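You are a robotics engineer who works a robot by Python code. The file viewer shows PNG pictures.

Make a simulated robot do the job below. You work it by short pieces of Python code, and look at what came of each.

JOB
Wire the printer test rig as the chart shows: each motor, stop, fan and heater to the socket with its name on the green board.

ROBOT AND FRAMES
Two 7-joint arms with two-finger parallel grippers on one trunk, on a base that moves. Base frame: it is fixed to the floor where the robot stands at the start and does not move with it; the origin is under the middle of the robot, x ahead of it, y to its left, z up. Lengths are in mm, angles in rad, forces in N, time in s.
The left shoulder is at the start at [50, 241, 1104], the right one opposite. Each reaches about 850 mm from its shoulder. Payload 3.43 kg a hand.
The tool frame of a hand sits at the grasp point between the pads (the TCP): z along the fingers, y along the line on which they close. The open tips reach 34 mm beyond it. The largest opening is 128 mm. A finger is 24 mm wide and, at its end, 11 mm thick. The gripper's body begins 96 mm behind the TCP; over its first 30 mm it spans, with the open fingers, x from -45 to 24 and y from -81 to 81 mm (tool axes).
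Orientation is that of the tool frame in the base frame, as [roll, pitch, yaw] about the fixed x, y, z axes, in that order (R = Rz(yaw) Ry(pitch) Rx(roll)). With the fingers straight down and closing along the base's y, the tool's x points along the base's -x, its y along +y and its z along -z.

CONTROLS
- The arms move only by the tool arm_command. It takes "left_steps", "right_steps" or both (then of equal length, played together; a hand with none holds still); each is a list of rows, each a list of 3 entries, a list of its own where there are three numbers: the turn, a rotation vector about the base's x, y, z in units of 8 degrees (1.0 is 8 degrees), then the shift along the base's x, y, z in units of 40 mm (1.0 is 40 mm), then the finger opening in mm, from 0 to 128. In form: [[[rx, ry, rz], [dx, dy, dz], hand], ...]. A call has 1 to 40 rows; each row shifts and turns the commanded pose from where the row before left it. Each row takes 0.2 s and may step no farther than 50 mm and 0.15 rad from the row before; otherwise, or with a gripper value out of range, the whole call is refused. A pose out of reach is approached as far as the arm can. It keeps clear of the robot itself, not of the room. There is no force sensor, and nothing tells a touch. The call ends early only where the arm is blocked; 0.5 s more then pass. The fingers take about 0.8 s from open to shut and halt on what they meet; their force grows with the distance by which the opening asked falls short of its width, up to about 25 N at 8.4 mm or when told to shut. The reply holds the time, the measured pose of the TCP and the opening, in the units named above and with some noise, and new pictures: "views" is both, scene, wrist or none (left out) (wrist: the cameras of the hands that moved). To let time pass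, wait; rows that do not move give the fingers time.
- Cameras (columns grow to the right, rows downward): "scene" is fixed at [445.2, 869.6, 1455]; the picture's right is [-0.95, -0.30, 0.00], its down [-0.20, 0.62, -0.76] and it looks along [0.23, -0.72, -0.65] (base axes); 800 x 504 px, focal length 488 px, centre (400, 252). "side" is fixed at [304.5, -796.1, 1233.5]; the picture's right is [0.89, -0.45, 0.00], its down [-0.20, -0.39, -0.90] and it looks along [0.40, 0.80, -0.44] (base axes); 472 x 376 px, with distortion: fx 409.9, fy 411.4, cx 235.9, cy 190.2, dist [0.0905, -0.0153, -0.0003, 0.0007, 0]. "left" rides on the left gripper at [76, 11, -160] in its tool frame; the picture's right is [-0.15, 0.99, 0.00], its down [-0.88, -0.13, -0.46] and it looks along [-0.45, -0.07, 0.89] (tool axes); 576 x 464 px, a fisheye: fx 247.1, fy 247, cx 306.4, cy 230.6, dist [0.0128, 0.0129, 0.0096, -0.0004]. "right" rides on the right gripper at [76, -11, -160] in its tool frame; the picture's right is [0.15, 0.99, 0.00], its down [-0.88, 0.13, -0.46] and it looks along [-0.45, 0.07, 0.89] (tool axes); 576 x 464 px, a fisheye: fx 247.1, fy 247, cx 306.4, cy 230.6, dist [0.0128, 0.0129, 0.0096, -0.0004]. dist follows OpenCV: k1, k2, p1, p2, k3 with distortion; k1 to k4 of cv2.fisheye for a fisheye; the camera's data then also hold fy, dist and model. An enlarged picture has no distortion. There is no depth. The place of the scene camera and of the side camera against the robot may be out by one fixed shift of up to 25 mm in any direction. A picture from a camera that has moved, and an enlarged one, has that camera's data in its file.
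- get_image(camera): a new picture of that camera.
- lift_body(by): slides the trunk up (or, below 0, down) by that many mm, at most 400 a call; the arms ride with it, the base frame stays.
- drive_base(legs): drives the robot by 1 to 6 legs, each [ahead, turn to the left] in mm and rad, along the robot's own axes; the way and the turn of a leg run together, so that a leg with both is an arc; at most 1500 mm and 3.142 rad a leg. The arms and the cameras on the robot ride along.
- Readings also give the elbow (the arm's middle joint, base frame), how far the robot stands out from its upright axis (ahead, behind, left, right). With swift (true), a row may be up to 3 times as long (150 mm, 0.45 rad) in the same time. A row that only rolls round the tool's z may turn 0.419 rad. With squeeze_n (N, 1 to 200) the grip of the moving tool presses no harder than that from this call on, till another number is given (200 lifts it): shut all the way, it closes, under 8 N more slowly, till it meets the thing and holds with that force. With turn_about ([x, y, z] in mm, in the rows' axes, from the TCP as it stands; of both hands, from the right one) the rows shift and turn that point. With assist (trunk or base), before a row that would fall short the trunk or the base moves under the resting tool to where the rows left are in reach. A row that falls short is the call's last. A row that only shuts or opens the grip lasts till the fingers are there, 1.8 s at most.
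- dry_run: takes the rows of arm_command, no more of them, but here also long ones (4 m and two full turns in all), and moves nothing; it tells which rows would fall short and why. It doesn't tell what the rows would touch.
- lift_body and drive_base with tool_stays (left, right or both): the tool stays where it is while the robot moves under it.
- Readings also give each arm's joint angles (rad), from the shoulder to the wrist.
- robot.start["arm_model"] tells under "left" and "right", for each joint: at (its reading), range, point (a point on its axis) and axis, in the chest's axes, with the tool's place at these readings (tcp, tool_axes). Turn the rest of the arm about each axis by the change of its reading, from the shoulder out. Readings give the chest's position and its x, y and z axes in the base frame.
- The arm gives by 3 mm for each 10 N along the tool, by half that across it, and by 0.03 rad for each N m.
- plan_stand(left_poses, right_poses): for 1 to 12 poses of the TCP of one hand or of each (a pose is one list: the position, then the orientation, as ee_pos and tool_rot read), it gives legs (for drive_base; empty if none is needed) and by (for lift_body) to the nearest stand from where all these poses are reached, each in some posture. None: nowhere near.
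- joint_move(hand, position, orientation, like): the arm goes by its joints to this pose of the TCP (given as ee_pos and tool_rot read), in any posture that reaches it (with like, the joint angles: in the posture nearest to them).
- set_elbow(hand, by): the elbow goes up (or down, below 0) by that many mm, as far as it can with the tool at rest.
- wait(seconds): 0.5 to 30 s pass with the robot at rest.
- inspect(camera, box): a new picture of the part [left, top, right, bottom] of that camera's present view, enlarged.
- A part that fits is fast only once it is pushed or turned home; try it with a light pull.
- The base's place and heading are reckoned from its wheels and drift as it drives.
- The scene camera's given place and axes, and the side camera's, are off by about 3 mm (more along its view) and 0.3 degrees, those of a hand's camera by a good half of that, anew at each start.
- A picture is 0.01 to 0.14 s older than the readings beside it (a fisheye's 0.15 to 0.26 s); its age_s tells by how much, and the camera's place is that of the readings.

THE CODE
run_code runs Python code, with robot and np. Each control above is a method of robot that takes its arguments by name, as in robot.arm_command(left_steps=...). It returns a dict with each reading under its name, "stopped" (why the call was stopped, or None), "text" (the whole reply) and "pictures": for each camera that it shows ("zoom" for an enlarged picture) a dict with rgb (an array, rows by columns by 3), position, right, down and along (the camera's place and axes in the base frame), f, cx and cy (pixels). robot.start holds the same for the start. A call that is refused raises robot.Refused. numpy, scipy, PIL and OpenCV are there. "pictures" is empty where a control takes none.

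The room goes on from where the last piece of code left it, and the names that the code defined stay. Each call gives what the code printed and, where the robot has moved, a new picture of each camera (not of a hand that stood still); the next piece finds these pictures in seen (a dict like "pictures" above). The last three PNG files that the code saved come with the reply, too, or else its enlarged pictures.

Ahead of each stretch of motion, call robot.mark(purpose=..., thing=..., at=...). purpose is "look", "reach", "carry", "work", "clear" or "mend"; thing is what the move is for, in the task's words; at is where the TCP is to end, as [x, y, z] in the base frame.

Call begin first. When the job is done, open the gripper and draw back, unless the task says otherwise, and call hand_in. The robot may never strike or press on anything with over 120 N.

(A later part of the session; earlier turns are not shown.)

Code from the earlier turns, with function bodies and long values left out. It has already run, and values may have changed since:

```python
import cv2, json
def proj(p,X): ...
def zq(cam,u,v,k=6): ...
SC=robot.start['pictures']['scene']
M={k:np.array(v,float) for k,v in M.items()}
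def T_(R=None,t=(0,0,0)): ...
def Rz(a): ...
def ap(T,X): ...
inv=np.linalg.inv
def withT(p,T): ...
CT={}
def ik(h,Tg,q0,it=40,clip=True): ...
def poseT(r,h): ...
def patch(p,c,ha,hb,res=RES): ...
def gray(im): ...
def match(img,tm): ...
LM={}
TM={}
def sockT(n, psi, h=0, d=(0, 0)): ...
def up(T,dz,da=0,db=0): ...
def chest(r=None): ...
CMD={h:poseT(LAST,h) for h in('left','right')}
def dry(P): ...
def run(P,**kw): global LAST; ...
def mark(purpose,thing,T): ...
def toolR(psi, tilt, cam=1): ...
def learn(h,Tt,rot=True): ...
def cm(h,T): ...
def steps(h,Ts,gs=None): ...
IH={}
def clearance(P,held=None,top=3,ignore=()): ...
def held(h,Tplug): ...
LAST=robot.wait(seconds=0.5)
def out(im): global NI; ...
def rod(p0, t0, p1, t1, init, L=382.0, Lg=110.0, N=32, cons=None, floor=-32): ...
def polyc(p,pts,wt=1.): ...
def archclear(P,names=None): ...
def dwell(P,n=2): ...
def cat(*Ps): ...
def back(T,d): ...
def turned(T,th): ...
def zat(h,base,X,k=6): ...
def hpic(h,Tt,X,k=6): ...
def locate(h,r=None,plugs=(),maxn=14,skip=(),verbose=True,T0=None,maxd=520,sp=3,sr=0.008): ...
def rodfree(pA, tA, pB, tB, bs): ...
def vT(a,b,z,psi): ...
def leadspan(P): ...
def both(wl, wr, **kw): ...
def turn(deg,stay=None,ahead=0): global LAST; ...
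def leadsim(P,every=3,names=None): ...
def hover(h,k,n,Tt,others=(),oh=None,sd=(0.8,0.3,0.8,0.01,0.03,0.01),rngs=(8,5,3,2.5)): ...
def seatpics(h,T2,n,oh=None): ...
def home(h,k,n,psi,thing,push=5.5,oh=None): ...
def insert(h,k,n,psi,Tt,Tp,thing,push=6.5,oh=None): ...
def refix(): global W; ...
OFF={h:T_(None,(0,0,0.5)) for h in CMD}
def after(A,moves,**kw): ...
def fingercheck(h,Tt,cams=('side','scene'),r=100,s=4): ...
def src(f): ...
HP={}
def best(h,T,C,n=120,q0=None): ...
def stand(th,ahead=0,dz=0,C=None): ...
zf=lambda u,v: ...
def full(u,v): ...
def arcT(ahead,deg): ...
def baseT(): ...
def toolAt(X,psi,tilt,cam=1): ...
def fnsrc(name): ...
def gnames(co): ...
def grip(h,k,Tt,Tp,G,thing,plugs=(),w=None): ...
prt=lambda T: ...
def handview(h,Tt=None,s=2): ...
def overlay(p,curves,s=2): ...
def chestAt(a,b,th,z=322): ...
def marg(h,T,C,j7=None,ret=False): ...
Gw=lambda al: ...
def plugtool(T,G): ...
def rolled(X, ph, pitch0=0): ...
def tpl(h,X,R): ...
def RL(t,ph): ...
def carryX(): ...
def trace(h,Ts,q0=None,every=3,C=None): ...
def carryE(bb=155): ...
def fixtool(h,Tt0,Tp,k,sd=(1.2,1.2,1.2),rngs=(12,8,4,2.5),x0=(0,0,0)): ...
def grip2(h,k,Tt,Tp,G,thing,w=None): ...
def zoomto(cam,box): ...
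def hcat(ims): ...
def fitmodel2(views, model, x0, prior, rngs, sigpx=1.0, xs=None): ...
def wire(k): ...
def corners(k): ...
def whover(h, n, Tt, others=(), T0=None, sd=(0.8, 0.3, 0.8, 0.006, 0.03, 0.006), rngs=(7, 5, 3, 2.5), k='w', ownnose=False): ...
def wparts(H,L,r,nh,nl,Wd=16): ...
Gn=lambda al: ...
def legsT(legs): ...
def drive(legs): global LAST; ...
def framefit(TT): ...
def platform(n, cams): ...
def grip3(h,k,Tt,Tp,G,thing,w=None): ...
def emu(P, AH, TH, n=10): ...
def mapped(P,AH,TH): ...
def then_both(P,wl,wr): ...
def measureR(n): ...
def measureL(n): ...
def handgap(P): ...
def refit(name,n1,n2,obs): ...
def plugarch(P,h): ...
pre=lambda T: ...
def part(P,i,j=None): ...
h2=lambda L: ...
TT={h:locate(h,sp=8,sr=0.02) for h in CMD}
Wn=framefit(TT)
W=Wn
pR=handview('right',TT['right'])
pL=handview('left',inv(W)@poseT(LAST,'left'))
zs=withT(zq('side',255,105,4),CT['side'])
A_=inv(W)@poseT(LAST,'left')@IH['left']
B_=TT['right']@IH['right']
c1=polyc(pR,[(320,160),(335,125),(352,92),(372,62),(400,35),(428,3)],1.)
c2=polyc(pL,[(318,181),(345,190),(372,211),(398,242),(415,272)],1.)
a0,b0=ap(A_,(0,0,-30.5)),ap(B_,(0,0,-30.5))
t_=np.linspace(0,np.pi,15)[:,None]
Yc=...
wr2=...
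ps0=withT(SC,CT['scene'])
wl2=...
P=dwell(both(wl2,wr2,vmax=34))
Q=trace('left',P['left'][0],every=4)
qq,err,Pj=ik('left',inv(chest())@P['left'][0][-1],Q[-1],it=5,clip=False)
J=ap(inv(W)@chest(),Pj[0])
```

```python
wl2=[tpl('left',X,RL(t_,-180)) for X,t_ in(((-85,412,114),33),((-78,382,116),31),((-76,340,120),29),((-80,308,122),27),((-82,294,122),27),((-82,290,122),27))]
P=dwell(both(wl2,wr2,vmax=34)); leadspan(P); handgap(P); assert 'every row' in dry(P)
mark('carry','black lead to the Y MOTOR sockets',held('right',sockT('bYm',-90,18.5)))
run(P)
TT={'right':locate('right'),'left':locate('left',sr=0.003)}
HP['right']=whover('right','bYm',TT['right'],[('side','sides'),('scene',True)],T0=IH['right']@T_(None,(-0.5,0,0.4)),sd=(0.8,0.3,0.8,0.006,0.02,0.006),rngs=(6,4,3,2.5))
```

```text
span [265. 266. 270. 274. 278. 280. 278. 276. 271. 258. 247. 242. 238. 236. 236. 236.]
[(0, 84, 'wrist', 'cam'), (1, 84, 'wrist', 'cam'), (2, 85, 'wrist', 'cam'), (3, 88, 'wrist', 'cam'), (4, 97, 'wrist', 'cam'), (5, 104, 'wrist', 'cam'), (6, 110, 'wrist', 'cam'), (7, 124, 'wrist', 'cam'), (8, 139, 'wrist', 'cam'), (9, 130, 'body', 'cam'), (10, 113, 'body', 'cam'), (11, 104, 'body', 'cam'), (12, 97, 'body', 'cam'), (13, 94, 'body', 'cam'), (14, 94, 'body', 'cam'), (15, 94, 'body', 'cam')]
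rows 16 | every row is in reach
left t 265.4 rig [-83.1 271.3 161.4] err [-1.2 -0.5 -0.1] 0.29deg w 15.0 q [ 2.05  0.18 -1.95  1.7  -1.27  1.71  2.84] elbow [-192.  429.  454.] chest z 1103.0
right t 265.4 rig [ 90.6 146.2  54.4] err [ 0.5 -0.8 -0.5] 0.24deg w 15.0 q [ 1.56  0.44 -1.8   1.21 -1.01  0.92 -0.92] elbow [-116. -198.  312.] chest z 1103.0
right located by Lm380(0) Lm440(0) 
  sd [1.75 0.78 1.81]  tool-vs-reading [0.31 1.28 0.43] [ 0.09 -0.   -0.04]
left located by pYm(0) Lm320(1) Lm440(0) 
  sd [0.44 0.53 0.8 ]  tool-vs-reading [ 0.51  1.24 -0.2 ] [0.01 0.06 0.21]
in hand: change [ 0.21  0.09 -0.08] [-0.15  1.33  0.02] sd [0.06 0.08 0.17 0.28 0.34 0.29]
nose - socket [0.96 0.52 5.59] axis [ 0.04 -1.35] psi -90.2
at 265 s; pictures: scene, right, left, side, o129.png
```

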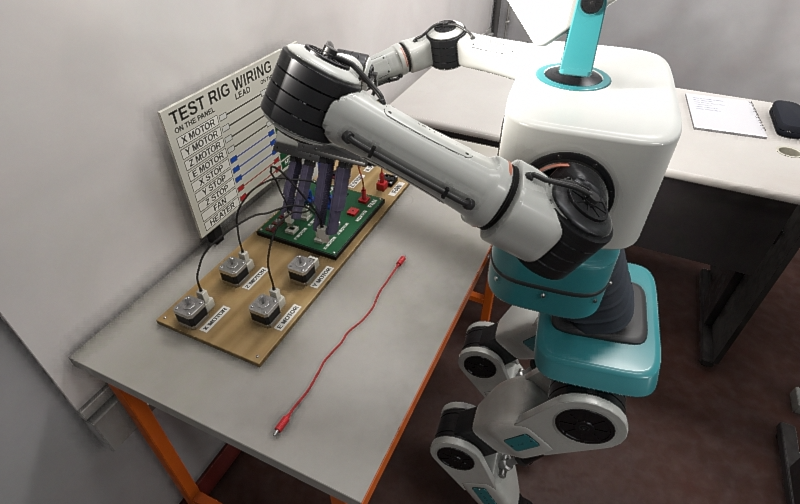

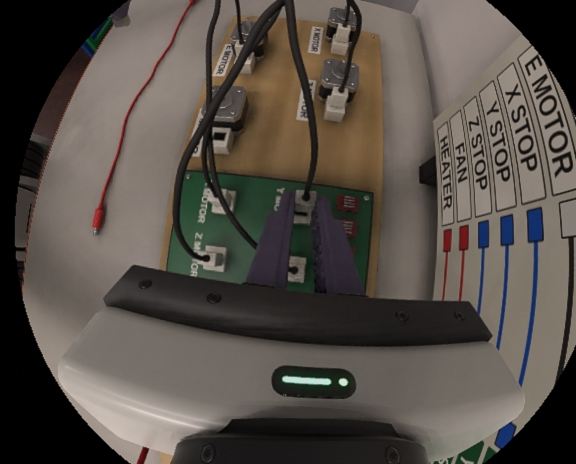

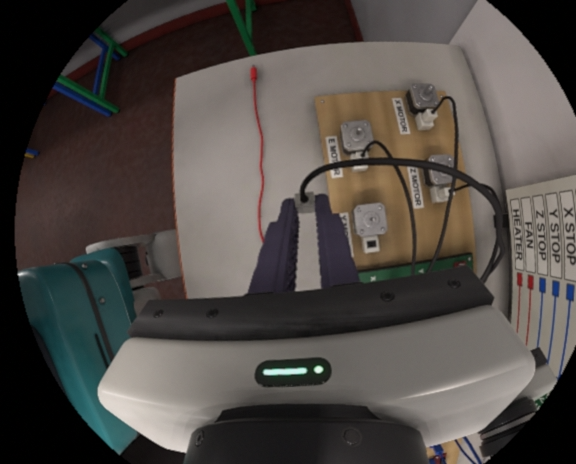

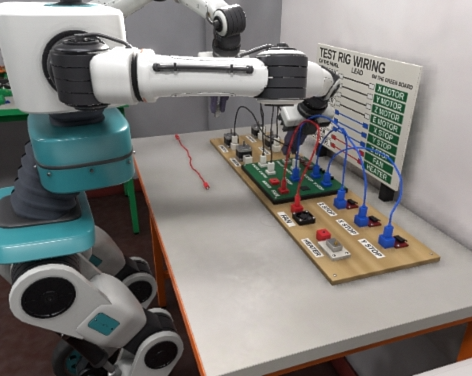

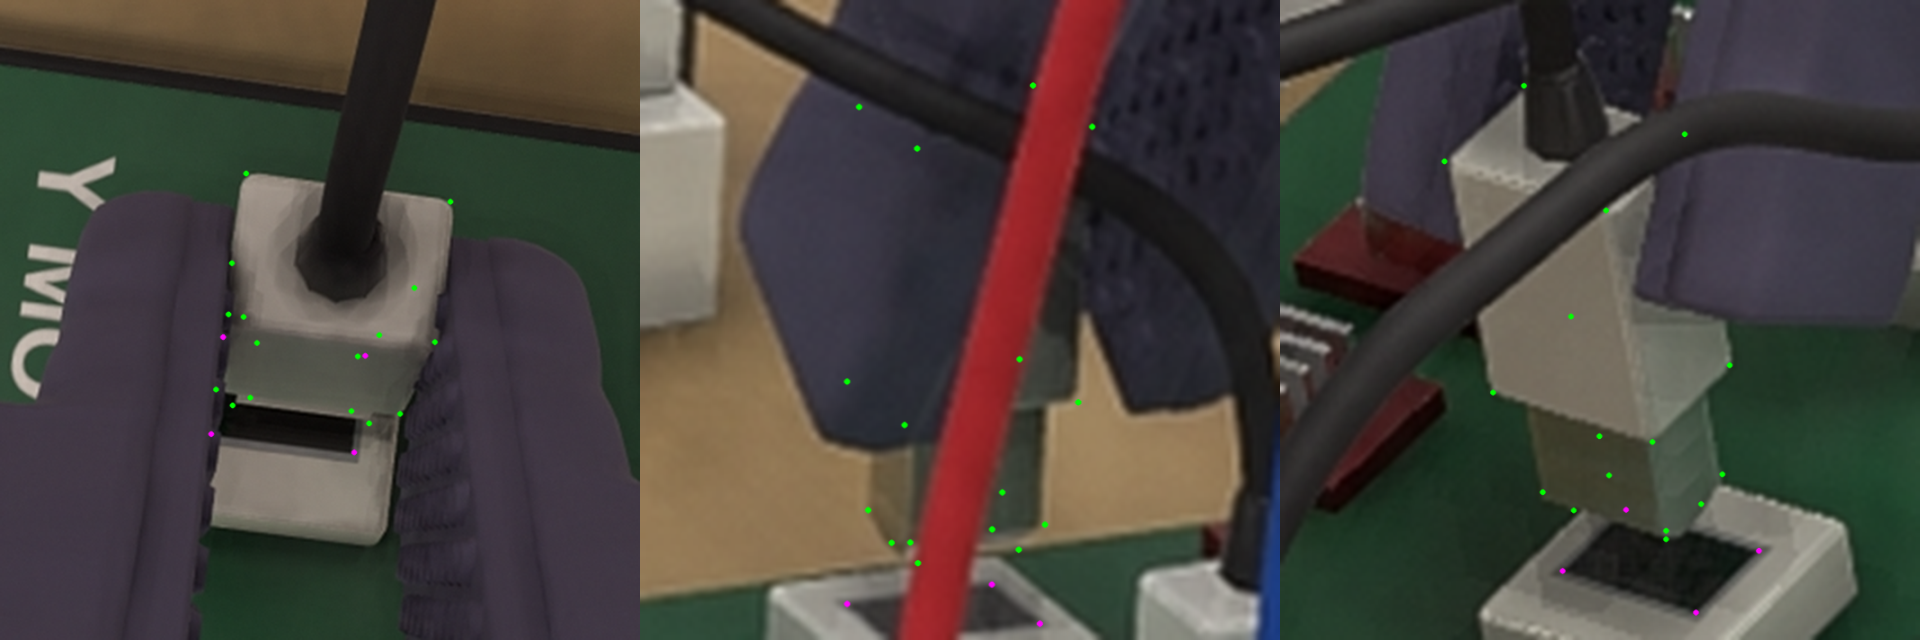

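```python
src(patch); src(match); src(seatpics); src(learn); print(LM)
p=hpic('right',TT['right'],np.array([110.,190,-8]),3)
im,ok=patch(p,np.array([100.,190,-8]),55,55); print(im.shape,ok); out(im)
```

```text
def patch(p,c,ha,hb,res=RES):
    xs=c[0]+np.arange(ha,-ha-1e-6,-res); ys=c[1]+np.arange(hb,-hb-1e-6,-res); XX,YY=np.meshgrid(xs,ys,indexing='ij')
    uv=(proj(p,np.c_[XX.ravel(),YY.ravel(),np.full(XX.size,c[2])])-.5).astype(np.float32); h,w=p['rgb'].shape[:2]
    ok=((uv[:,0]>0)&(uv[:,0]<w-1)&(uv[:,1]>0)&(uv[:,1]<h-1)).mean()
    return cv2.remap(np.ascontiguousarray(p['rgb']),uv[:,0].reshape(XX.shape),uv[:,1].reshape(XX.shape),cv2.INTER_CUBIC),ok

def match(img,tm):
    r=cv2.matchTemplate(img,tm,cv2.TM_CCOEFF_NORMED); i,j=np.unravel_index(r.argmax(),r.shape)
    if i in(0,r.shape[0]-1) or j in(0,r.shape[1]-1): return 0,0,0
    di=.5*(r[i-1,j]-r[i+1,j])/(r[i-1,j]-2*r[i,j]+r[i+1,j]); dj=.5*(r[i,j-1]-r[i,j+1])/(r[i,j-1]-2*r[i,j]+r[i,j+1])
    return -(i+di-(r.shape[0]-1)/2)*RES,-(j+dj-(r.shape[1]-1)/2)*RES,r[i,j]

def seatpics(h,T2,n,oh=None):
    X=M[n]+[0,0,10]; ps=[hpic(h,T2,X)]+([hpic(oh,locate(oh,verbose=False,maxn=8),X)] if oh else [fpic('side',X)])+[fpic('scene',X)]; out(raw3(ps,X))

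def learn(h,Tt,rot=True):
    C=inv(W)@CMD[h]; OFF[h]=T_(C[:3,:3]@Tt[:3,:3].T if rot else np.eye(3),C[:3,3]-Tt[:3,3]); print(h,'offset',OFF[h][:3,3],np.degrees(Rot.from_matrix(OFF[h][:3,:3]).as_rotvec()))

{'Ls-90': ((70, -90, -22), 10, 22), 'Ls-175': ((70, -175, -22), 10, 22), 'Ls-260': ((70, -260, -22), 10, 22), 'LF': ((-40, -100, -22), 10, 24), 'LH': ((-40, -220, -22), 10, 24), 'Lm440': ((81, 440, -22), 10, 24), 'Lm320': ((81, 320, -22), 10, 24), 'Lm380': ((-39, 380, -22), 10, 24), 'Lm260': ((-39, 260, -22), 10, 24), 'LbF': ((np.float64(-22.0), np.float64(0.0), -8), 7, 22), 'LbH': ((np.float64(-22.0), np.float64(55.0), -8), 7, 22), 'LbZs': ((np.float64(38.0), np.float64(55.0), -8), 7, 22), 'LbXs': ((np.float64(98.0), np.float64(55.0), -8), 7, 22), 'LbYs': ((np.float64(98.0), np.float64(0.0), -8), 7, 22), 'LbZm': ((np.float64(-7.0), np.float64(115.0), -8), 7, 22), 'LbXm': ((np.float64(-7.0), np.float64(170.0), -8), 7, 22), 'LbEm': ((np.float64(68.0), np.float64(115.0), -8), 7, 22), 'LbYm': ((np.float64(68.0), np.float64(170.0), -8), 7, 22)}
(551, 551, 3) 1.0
at 265 s; pictures: o130.png
```

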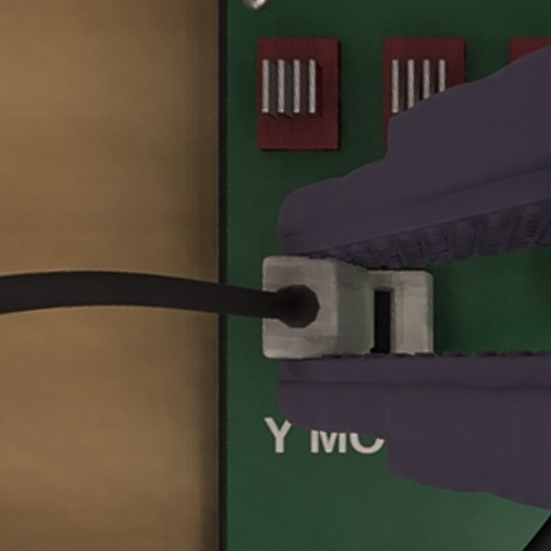

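```python
def addLM(n,h,Tt,X,ha,hb):
    X=np.array(X,float); p=hpic(h,Tt,X,4); im,ok=patch(p,X,ha,hb); LM[n]=(tuple(X),ha,hb); TM[n]=gray(im); return im
ims=[addLM('t1','right',TT['right'],(138,186,-2),11,9),addLM('t2','right',TT['right'],(155,194,-8),6,6),addLM('t3','right',TT['right'],(-32,194,-8),6,6),addLM('t4','right',TT['right'],(115,332,13),14,14),addLM('t5','right',TT['right'],(68,190,-8),6,6)]
out(cv2.resize(hcat(ims),None,fx=3,fy=3))
Tq=locate('right'); print(Tq[:3,3]-TT['right'][:3,3]); out(np.zeros((8,8,3),np.uint8))
```

```text
right located by t1(0) t2(0) t3(0) t4(0) Lm380(0) Lm440(0) 
  sd [0.19 0.11 0.24]  tool-vs-reading [0.29 1.29 0.38] [ 0.1  -0.   -0.05]
[-0.02  0.02 -0.06]
at 265 s; pictures: o131.png, o132.png
```

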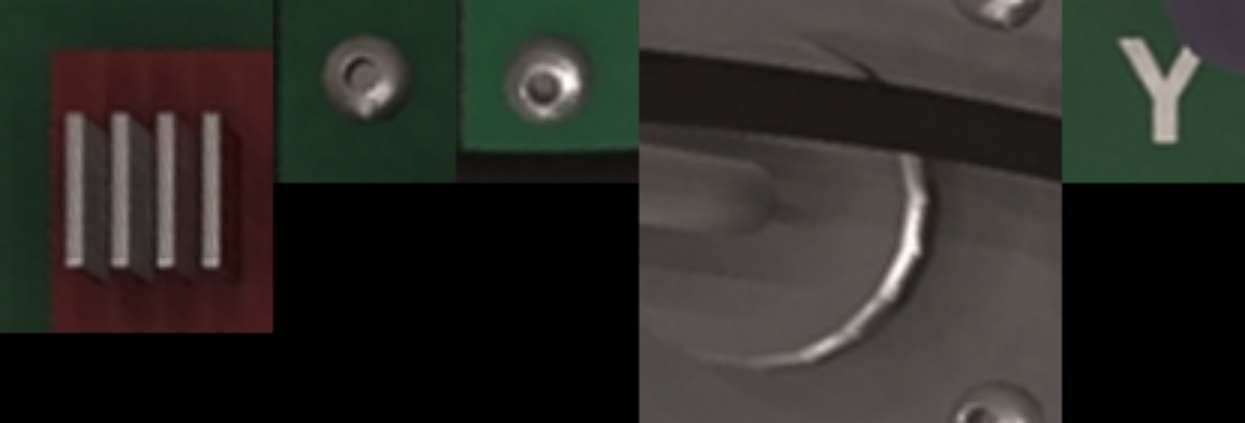

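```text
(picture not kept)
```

```python
for n in('t4','t5'): LM.pop(n); TM.pop(n)
ok=insert('right','w','bYm',-90,TT['right'],HP['right'],'plug in the Y MOTOR socket of the board'); print(ok)
```

```text
right offset [-0.91 -0.6   0.09] [0.02 0.19 0.13]
right t 266.9 rig [ 88.7 144.1  44.2] err [-0.5 -1.   1.4] 0.45deg w 15.0 q [ 1.53  0.45 -1.79  1.21 -1.    0.9  -0.95] elbow [-115. -203.  303.] chest z 1103.0
right located by pYm(1) t1(1) t2(1) t3(2) Lm440(0) 
  sd [0.27 0.09 0.25]  tool-vs-reading [0.92 1.72 0.03] [0.11 0.17 0.09]
half in: plug - seat [-0.39  0.05  8.53] nose in by 4.5
right t 268.0 rig [ 89.9 143.9  35.2] err [ 0.3 -1.2  5.9] 0.39deg w 15.0 q [ 1.51  0.45 -1.78  1.19 -1.    0.89 -0.97] elbow [-120. -199.  298.] chest z 1102.4
right t 268.9 rig [ 89.9 144.5  35.6] err [ 0.4 -0.7 -1.7] 0.69deg w 15.0 q [ 1.52  0.45 -1.79  1.2  -1.01  0.89 -0.95] elbow [-115. -203.  301.] chest z 1102.9
right located by t1(1) t2(1) t3(0) Lm380(0) Lm440(0) 
  sd [0.19 0.1  0.24]  tool-vs-reading [-0.07  1.49 -0.51] [0.11 0.02 0.03]
under pull: plug - seat [-0.12 -0.07 -0.77]
True
at 269 s; pictures: scene, right, side, o133.png
```

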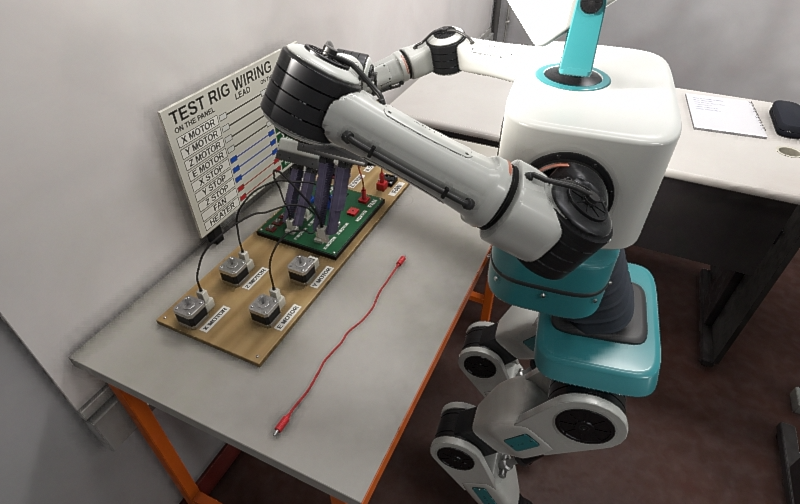

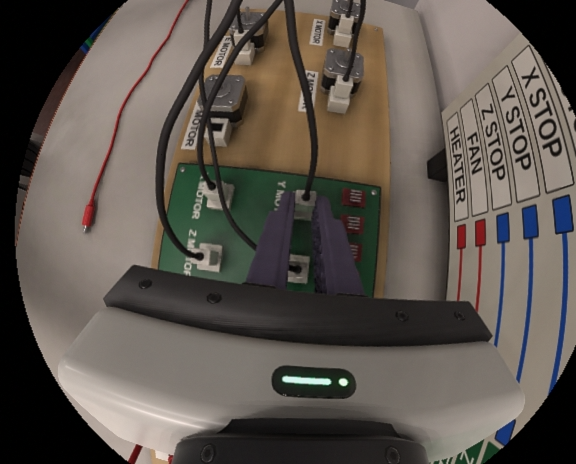

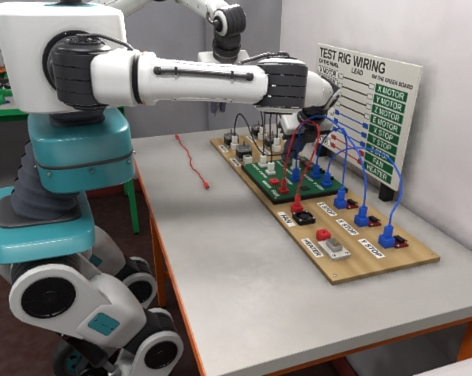

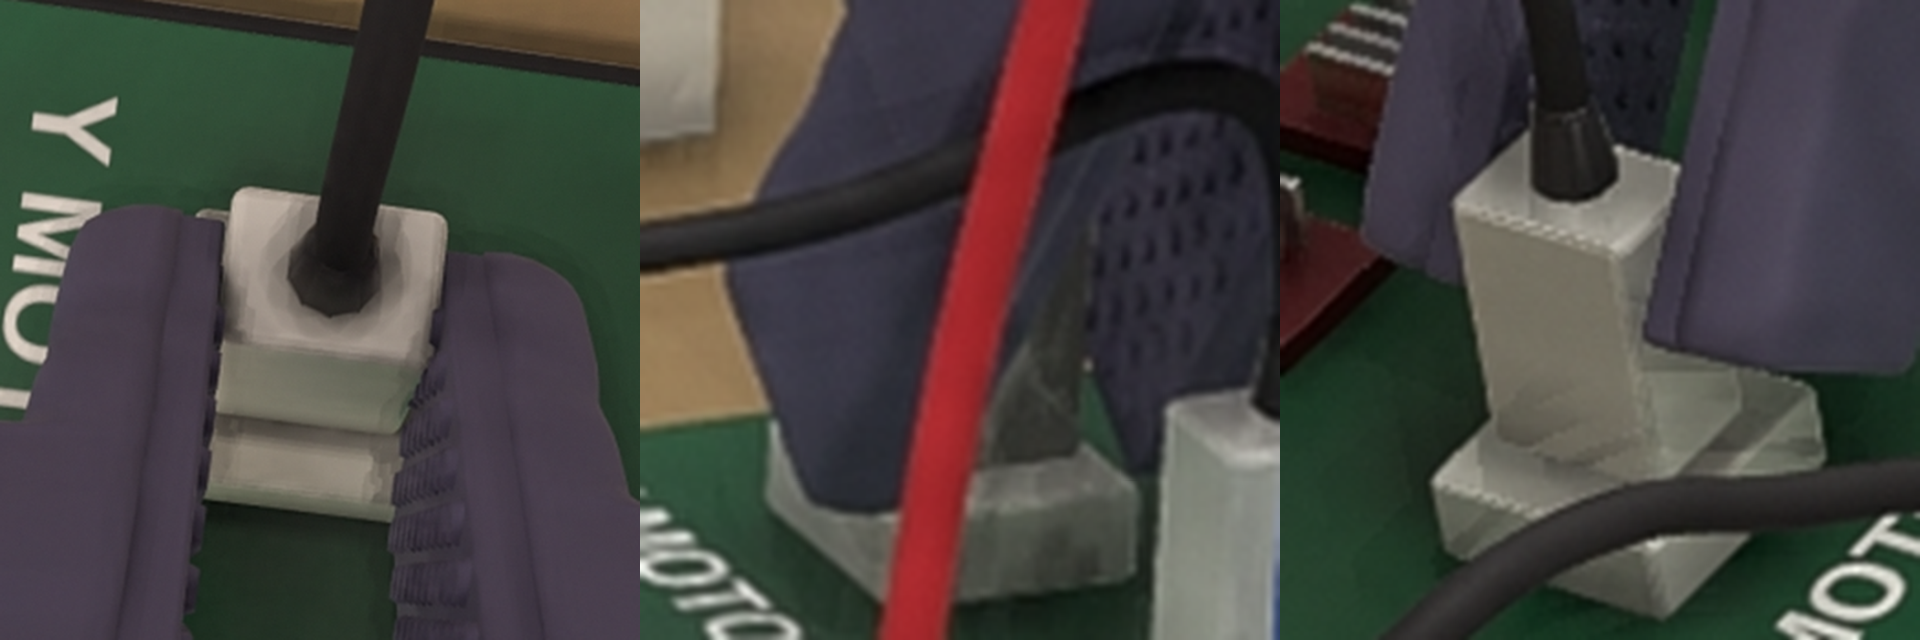

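```python
out(zoomto('side',[262,85,362,165]))
SR=held('right',sockT('bYm',-90,-0.3))
A=steps('right',[SR,SR],[0,22])
RW=T_(Rz(np.radians(-14))@toolR(-90,0),(-180,-85,100))
B=after(A,{'right':dict(w=[cm('right',up(back(SR,30),5,3,0)),up(back(SR,40),95,12,0),up(back(SR,40),125,-35,-30),toolAt((-55,35,185),-90,30),T_(Rz(np.radians(-8))@toolR(-90,12),(-150,-45,135)),RW],g=[22,22,22,22,22,22],vmax=42),
           'left':dict(w=[cm('left',T) for T in[tpl('left',(-78,262,80),RL(32,-180)),held('left',vT(-52,242,38,-90)),held('left',vT(-22,240,22,-90)),held('left',sockT('pYm',-90,18.5))]],delay=10,vmax=22)})
P=dwell(cat(A,B)); archclear(P); clearance(P,{'left':'w'}); handgap(P); plugarch(P,'left'); dry(P)
for i in range(len(P['right'][0])):
    print(i,np.round((inv(W)@P['right'][0][i])[:3,3]),np.round((inv(W)@P['left'][0][i]@IH['left'])[:3,3]),end=' '); archclear({h:([P[h][0][i]],[20]) for h in P})
Q=trace('left',P['left'][0],every=4)
```

```text
near arches {('l', 'Z', 'body'): (-3, 21), ('l', 'X', 'fing'): (3, 23), ('l', 'Z', 'fing'): (12, 23), ('l', 'E', 'body'): (27, 21), ('r', 'Zs', 'fing'): (21, 3), ('r', 'Zs', 'body'): (-7, 3), ('r', 'Zs', 'wrist'): (0, 0), ('r', 'Xs', 'body'): (3, 1), ('r', 'Xs', 'wrist'): (13, 0), ('r', 'E', 'fing'): (-1, 4)}
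clearance {'l body': (86.7, 'plug bZm', 23), 'l cam': (171.4, 'plug bXm', 21), 'l wrist': (136.7, 'plug bZm', 21), 'l fing': (16.5, 'motor pYm', 23), 'l plug': (5.5, 'pYm', 23), 'r body': (52.5, 'chart', 4), 'r cam': (92.5, 'chart', 4), 'r wrist': (79.5, 'chart', 4), 'r fing': (-2.5, 'plug bYm', 0)}
  between hands 65
[(0, 104, 'body', 'cam'), (1, 104, 'body', 'cam'), (2, 104, 'body', 'cam'), (3, 103, 'body', 'cam'), (4, 104, 'body', 'cam'), (5, 114, 'body', 'body'), (6, 107, 'body', 'body'), (7, 83, 'wrist', 'cam'), (8, 65, 'wrist', 'cam'), (9, 62, 'wrist', 'cam'), (10, 64, 'wrist', 'cam'), (11, 78, 'wrist', 'cam'), (12, 86, 'wrist', 'cam'), (13, 85, 'wrist', 'cam'), (14, 80, 'wrist', 'cam'), (15, 70, 'wrist', 'cam'), (16, 59, 'wrist', 'cam'), (17, 55, 'wrist', 'cam'), (18, 64, 'wrist', 'cam'), (19, 80, 'wrist', 'cam'), (20, 92, 'wrist', 'cam'), (21, 95, 'wrist', 'cam'), (22, 95, 'wrist', 'cam'), (23, 95, 'wrist', 'cam')]
left plug to arches {}
rows 24 | every row is in reach
0 [ 89. 145.  35.] [-82. 290. 123.] near arches {('r', 'Zs', 'fing'): (25, 0), ('r', 'Zs', 'body'): (-3, 0), ('r', 'Zs', 'wrist'): (0, 0), ('r', 'Xs', 'body'): (3, 0), ('r', 'Xs', 'wrist'): (13, 0), ('r', 'E', 'fing'): (7, 0)}
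1 [ 89. 145.  35.] [-82. 290. 123.] near arches {('r', 'Zs', 'fing'): (25, 0), ('r', 'Zs', 'body'): (-3, 0), ('r', 'Zs', 'wrist'): (0, 0), ('r', 'Xs', 'body'): (3, 0), ('r', 'Xs', 'wrist'): (13, 0), ('r', 'E', 'fing'): (7, 0)}
2 [ 90. 140.  44.] [-82. 290. 123.] near arches {('r', 'Zs', 'fing'): (22, 0), ('r', 'Zs', 'body'): (-3, 0), ('r', 'Zs', 'wrist'): (0, 0), ('r', 'Xs', 'body'): (4, 0), ('r', 'Xs', 'wrist'): (15, 0), ('r', 'E', 'fing'): (6, 0)}
3 [ 93. 131.  71.] [-82. 290. 123.] near arches {('r', 'Zs', 'fing'): (21, 0), ('r', 'Zs', 'body'): (-7, 0), ('r', 'Zs', 'wrist'): (0, 0), ('r', 'Xs', 'body'): (14, 0), ('r', 'E', 'fing'): (3, 0)}
4 [ 97. 125. 110.] [-82. 290. 123.] near arches {('r', 'Zs', 'body'): (7, 0), ('r', 'E', 'fing'): (-2, 0)}
5 [ 96. 120. 148.] [-82. 290. 123.] near arches {('r', 'E', 'fing'): (25, 0)}
6 [ 79. 108. 176.] [-82. 290. 123.] near arches {}
7 [ 48.  89. 188.] [-82. 290. 123.] near arches {}
8 [ 13.  70. 190.] [-82. 290. 123.] near arches {}
9 [-24.  51. 187.] [-82. 290. 123.] near arches {}
10 [-58.  31. 180.] [-82. 290. 123.] near arches {}
11 [-88.   7. 168.] [-82. 290. 123.] near arches {}
12 [-117.  -17.  152.] [-82. 288. 119.] near arches {}
13 [-143.  -41.  136.] [-81. 281. 108.] near arches {}
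14 [-164.  -64.  118.] [-79. 270.  92.] near arches {}
15 [-176.  -80.  104.] [-74. 261.  76.] near arches {}
16 [-180.  -85.  100.] [-66. 253.  60.] near arches {}
17 [-180.  -85.  100.] [-55. 246.  45.] near arches {('l', 'Z', 'body'): (23, 0)}
18 [-180.  -85.  100.] [-41. 242.  33.] near arches {('l', 'Z', 'body'): (10, 0)}
19 [-180.  -85.  100.] [-23. 241.  24.] near arches {('l', 'X', 'fing'): (16, 0), ('l', 'Z', 'fing'): (25, 0), ('l', 'Z', 'body'): (3, 0)}
20 [-180.  -85.  100.] [ -9. 240.  18.] near arches {('l', 'X', 'fing'): (3, 0), ('l', 'Z', 'fing'): (12, 0), ('l', 'Z', 'body'): (-2, 0)}
21 [-180.  -85.  100.] [ -5. 240.  17.] near arches {('l', 'E', 'body'): (27, 0), ('l', 'X', 'fing'): (-2, 0), ('l', 'Z', 'fing'): (8, 0), ('l', 'Z', 'body'): (-3, 0)}
22 [-180.  -85.  100.] [ -5. 240.  17.] near arches {('l', 'E', 'body'): (27, 0), ('l', 'X', 'fing'): (-2, 0), ('l', 'Z', 'fing'): (8, 0), ('l', 'Z', 'body'): (-3, 0)}
23 [-180.  -85.  100.] [ -5. 240.  17.] near arches {('l', 'E', 'body'): (27, 0), ('l', 'X', 'fing'): (-2, 0), ('l', 'Z', 'fing'): (8, 0), ('l', 'Z', 'body'): (-3, 0)}
0 [ 2.05  0.19 -1.95  1.69 -1.26  1.71  2.83] 0.0
4 [ 2.05  0.19 -1.95  1.69 -1.26  1.71  2.83] 0.0
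8 [ 2.05  0.19 -1.95  1.69 -1.26  1.71  2.83] 0.0
12 [ 2.04  0.17 -1.95  1.68 -1.27  1.71  2.83] 0.0
16 [ 1.9  -0.06 -2.04  1.47 -1.33  1.7   2.86] 0.0
20 [ 1.75 -0.21 -2.12  1.11 -1.4   1.69  2.68] 0.0
23 [ 1.75 -0.21 -2.12  1.08 -1.4   1.69  2.66] 0.0
at 269 s; pictures: scene, side, o134.png
```

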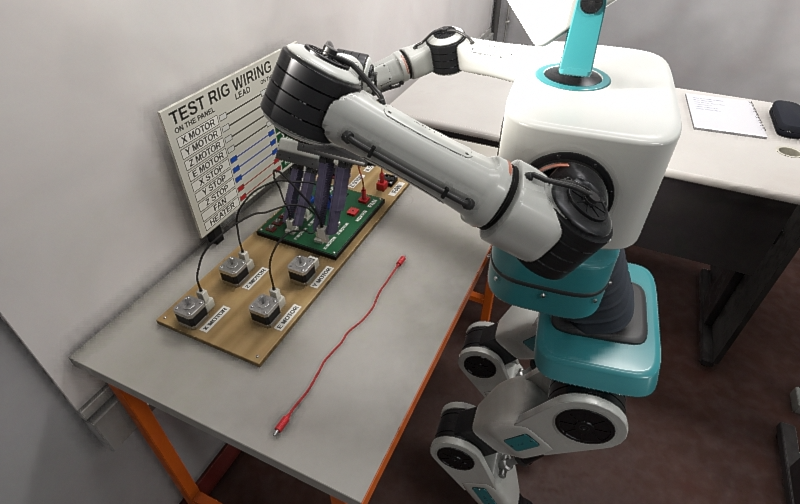

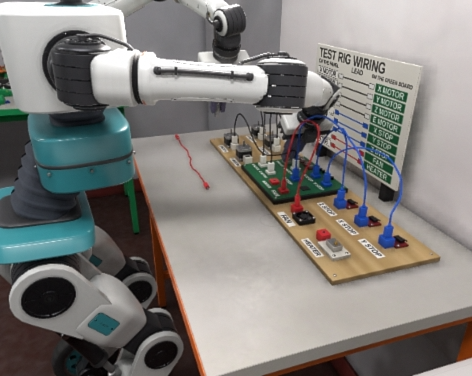

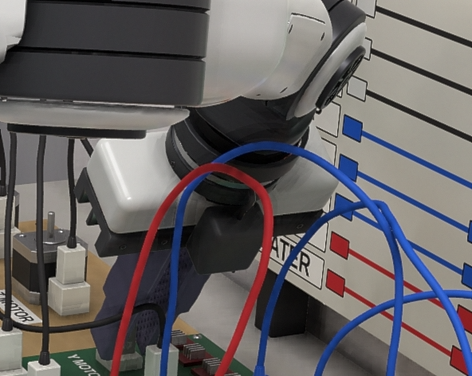

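```python
mark('clear','plug in the Y MOTOR socket of the board',RW)
run(part(P,0,12))
mark('carry','black lead to the Y motor',held('left',sockT('pYm',-90,18.5)))
run(part(P,12))
TT={'right':locate('right'),'left':locate('left',sr=0.003)}
HP['left']=whover('left','pYm',TT['left'],[('side','sides'),('scene',True)],T0=IH['left']@T_(None,(-0.4,0,0.4)),sd=(0.8,0.3,0.8,0.006,0.02,0.006),rngs=(6,4,3,2.5))
```

```text
left t 272.2 rig [-82.2 270.4 161.1] err [-0.4 -1.5 -0.4] 0.29deg w 15.0 q [ 2.05  0.18 -1.95  1.7  -1.26  1.71  2.83] elbow [-192.  431.  454.] chest z 1102.8
right t 272.2 rig [-89.4   8.5 169.2] err [-1.3  1.4  1.5] 0.33deg w 21.7 q [ 2.02  1.04 -1.86  2.14 -1.16  1.15 -0.4 ] elbow [-234. -355.  389.] chest z 1102.8
left t 274.7 rig [ -6.1 216.9  52.1] err [-1.1  0.2 -1.1] 0.18deg w 15.0 q [ 1.74 -0.21 -2.12  1.08 -1.41  1.69  2.67] elbow [-163.  313.  362.] chest z 1103.7
right t 274.7 rig [-178.3  -85.4  100.1] err [ 1.6 -0.6  0.1] 0.23deg w 21.7 q [ 2.1   1.12 -2.07  2.47 -1.44  1.39  0.06] elbow [-253. -370.  388.] chest z 1103.7
right located by bH(1) pH(1) LbF(1) LbH(1) LF(1) LbZs(0) LH(1) LbYs(1) Ls-90(0) Ls-175(0) Ls-260(0) 
  sd [0.15 0.29 0.28]  tool-vs-reading [-0.3   1.9  -0.32] [-0.05 -0.05  0.04]
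left located by t2(0) Lm320(1) Lm440(1) 
  sd [0.33 0.28 0.49]  tool-vs-reading [ 0.06  1.55 -0.15] [0.05 0.01 0.22]
in hand: change [ 0.54 -0.09 -1.51] [-0.1   0.86  0.03] sd [0.14 0.11 0.23 0.3  0.61 0.34]
nose - socket [-0.97  1.4   5.86] axis [ 0.08 -0.84] psi -89.8
at 275 s; pictures: scene, right, left, side, o135.png
```

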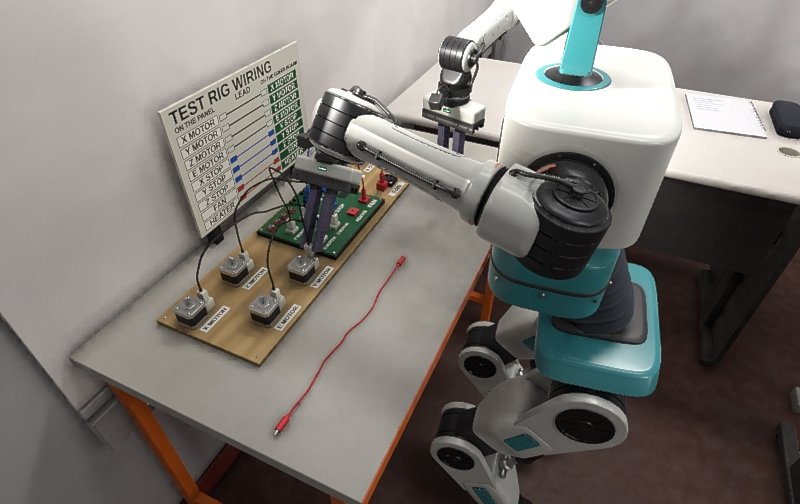

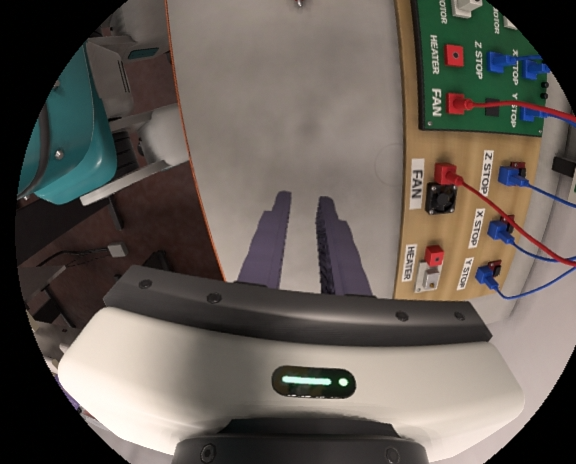

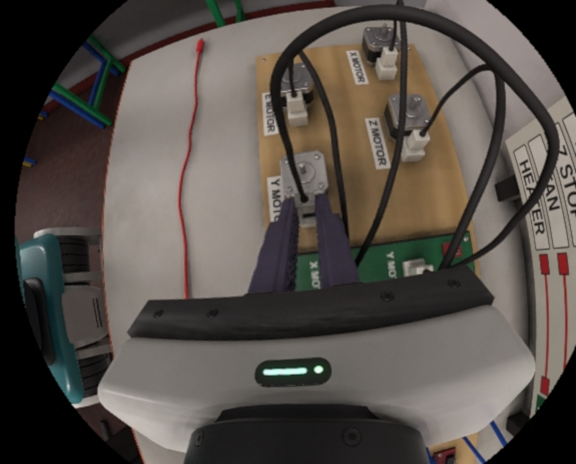

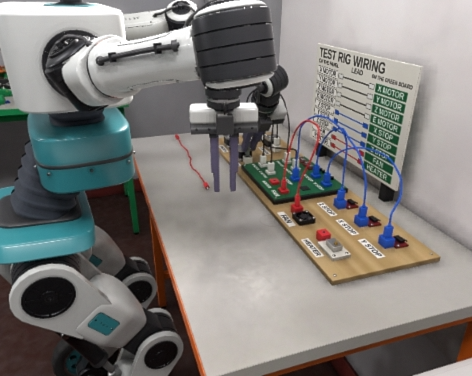

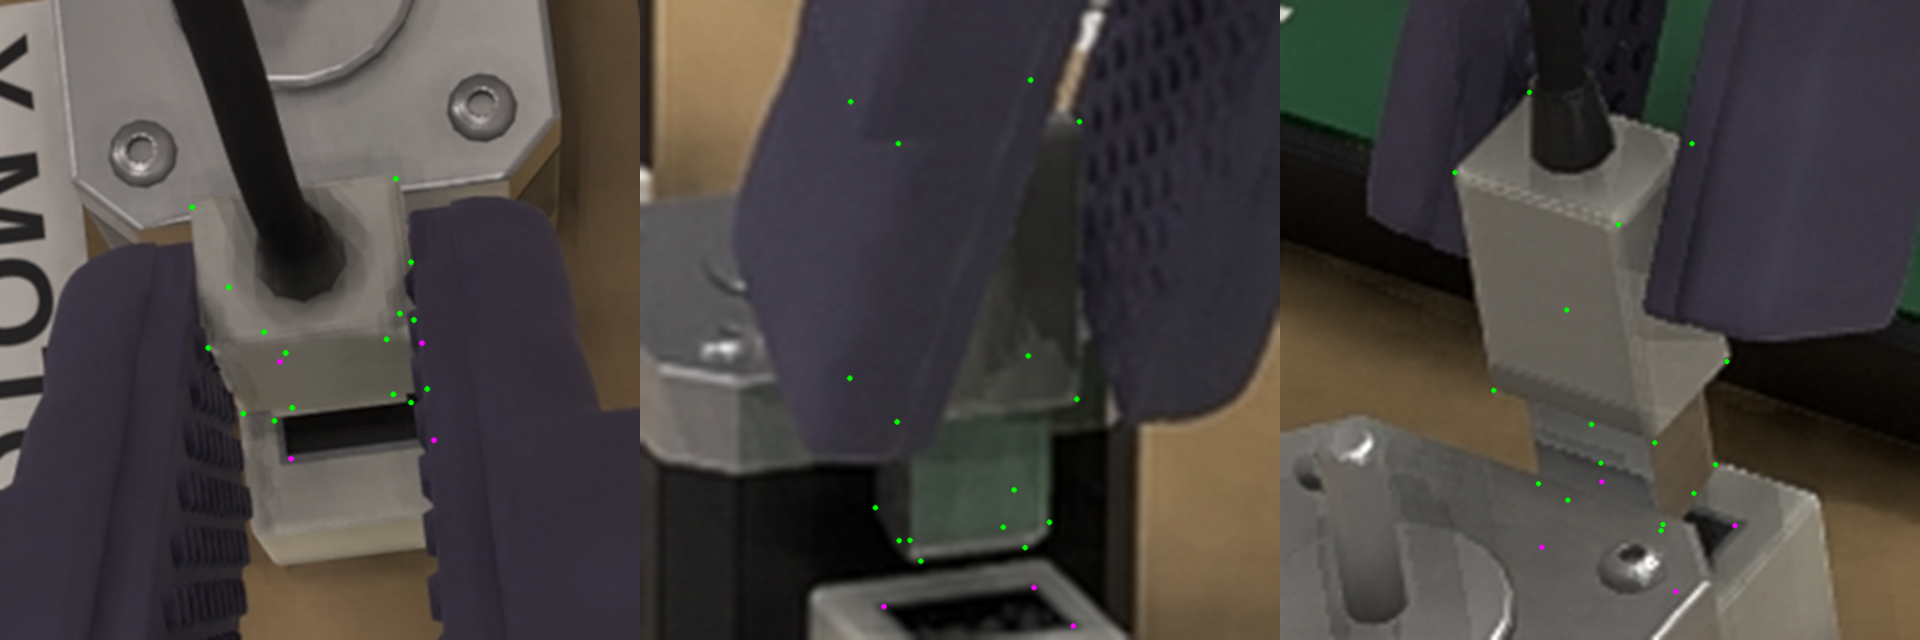

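```python
ims=[addLM('t6','left',TT['left'],(-37,482,-22),6,6)]
out(cv2.resize(hcat(ims),None,fx=3,fy=3))
LM.pop('t6'); TM.pop('t6')
ok=insert('left','w','pYm',-90,TT['left'],HP['left'],'plug in the socket of the Y motor'); print(ok)
```

```text
left offset [ 1.06 -1.64  1.26] [-0.02  0.17 -0.25]
left t 276.2 rig [ -5.4 215.2  41.9] err [-1.3  0.6  0.9] 0.18deg w 15.0 q [ 1.71 -0.24 -2.14  1.04 -1.42  1.69  2.65] elbow [-160.  304.  351.] chest z 1103.7
left located by t1(6) t2(2) Lm320(0) Lm440(0) 
  sd [0.53 0.3  0.88]  tool-vs-reading [ 0.6   0.95 -0.97] [ 0.2  -0.15  0.22]
half in: plug - seat [ 0.29 -0.11  8.24] nose in by 4.8
left t 277.3 rig [ -4.5 213.2  32.6] err [-0.4 -1.6  5.1] 0.66deg w 15.0 q [ 1.69 -0.25 -2.15  1.03 -1.43  1.68  2.66] elbow [-163.  304.  342.] chest z 1103.5
left t 278.2 rig [ -5.3 213.4  33. ] err [-1.2 -1.3 -2.5] 0.35deg w 15.0 q [ 1.7  -0.23 -2.14  1.05 -1.42  1.67  2.67] elbow [-161.  308.  349.] chest z 1103.8
left located by Lm260(1) t1(7) t2(1) Lm320(1) Lm440(0) 
  sd [0.47 0.22 0.51]  tool-vs-reading [ 0.33  3.02 -0.96] [ 0.1  -0.15  0.12]
under pull: plug - seat [ 0.14 -0.12 -0.82]
True
at 278 s; pictures: scene, left, side, o136.png, o137.png
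```

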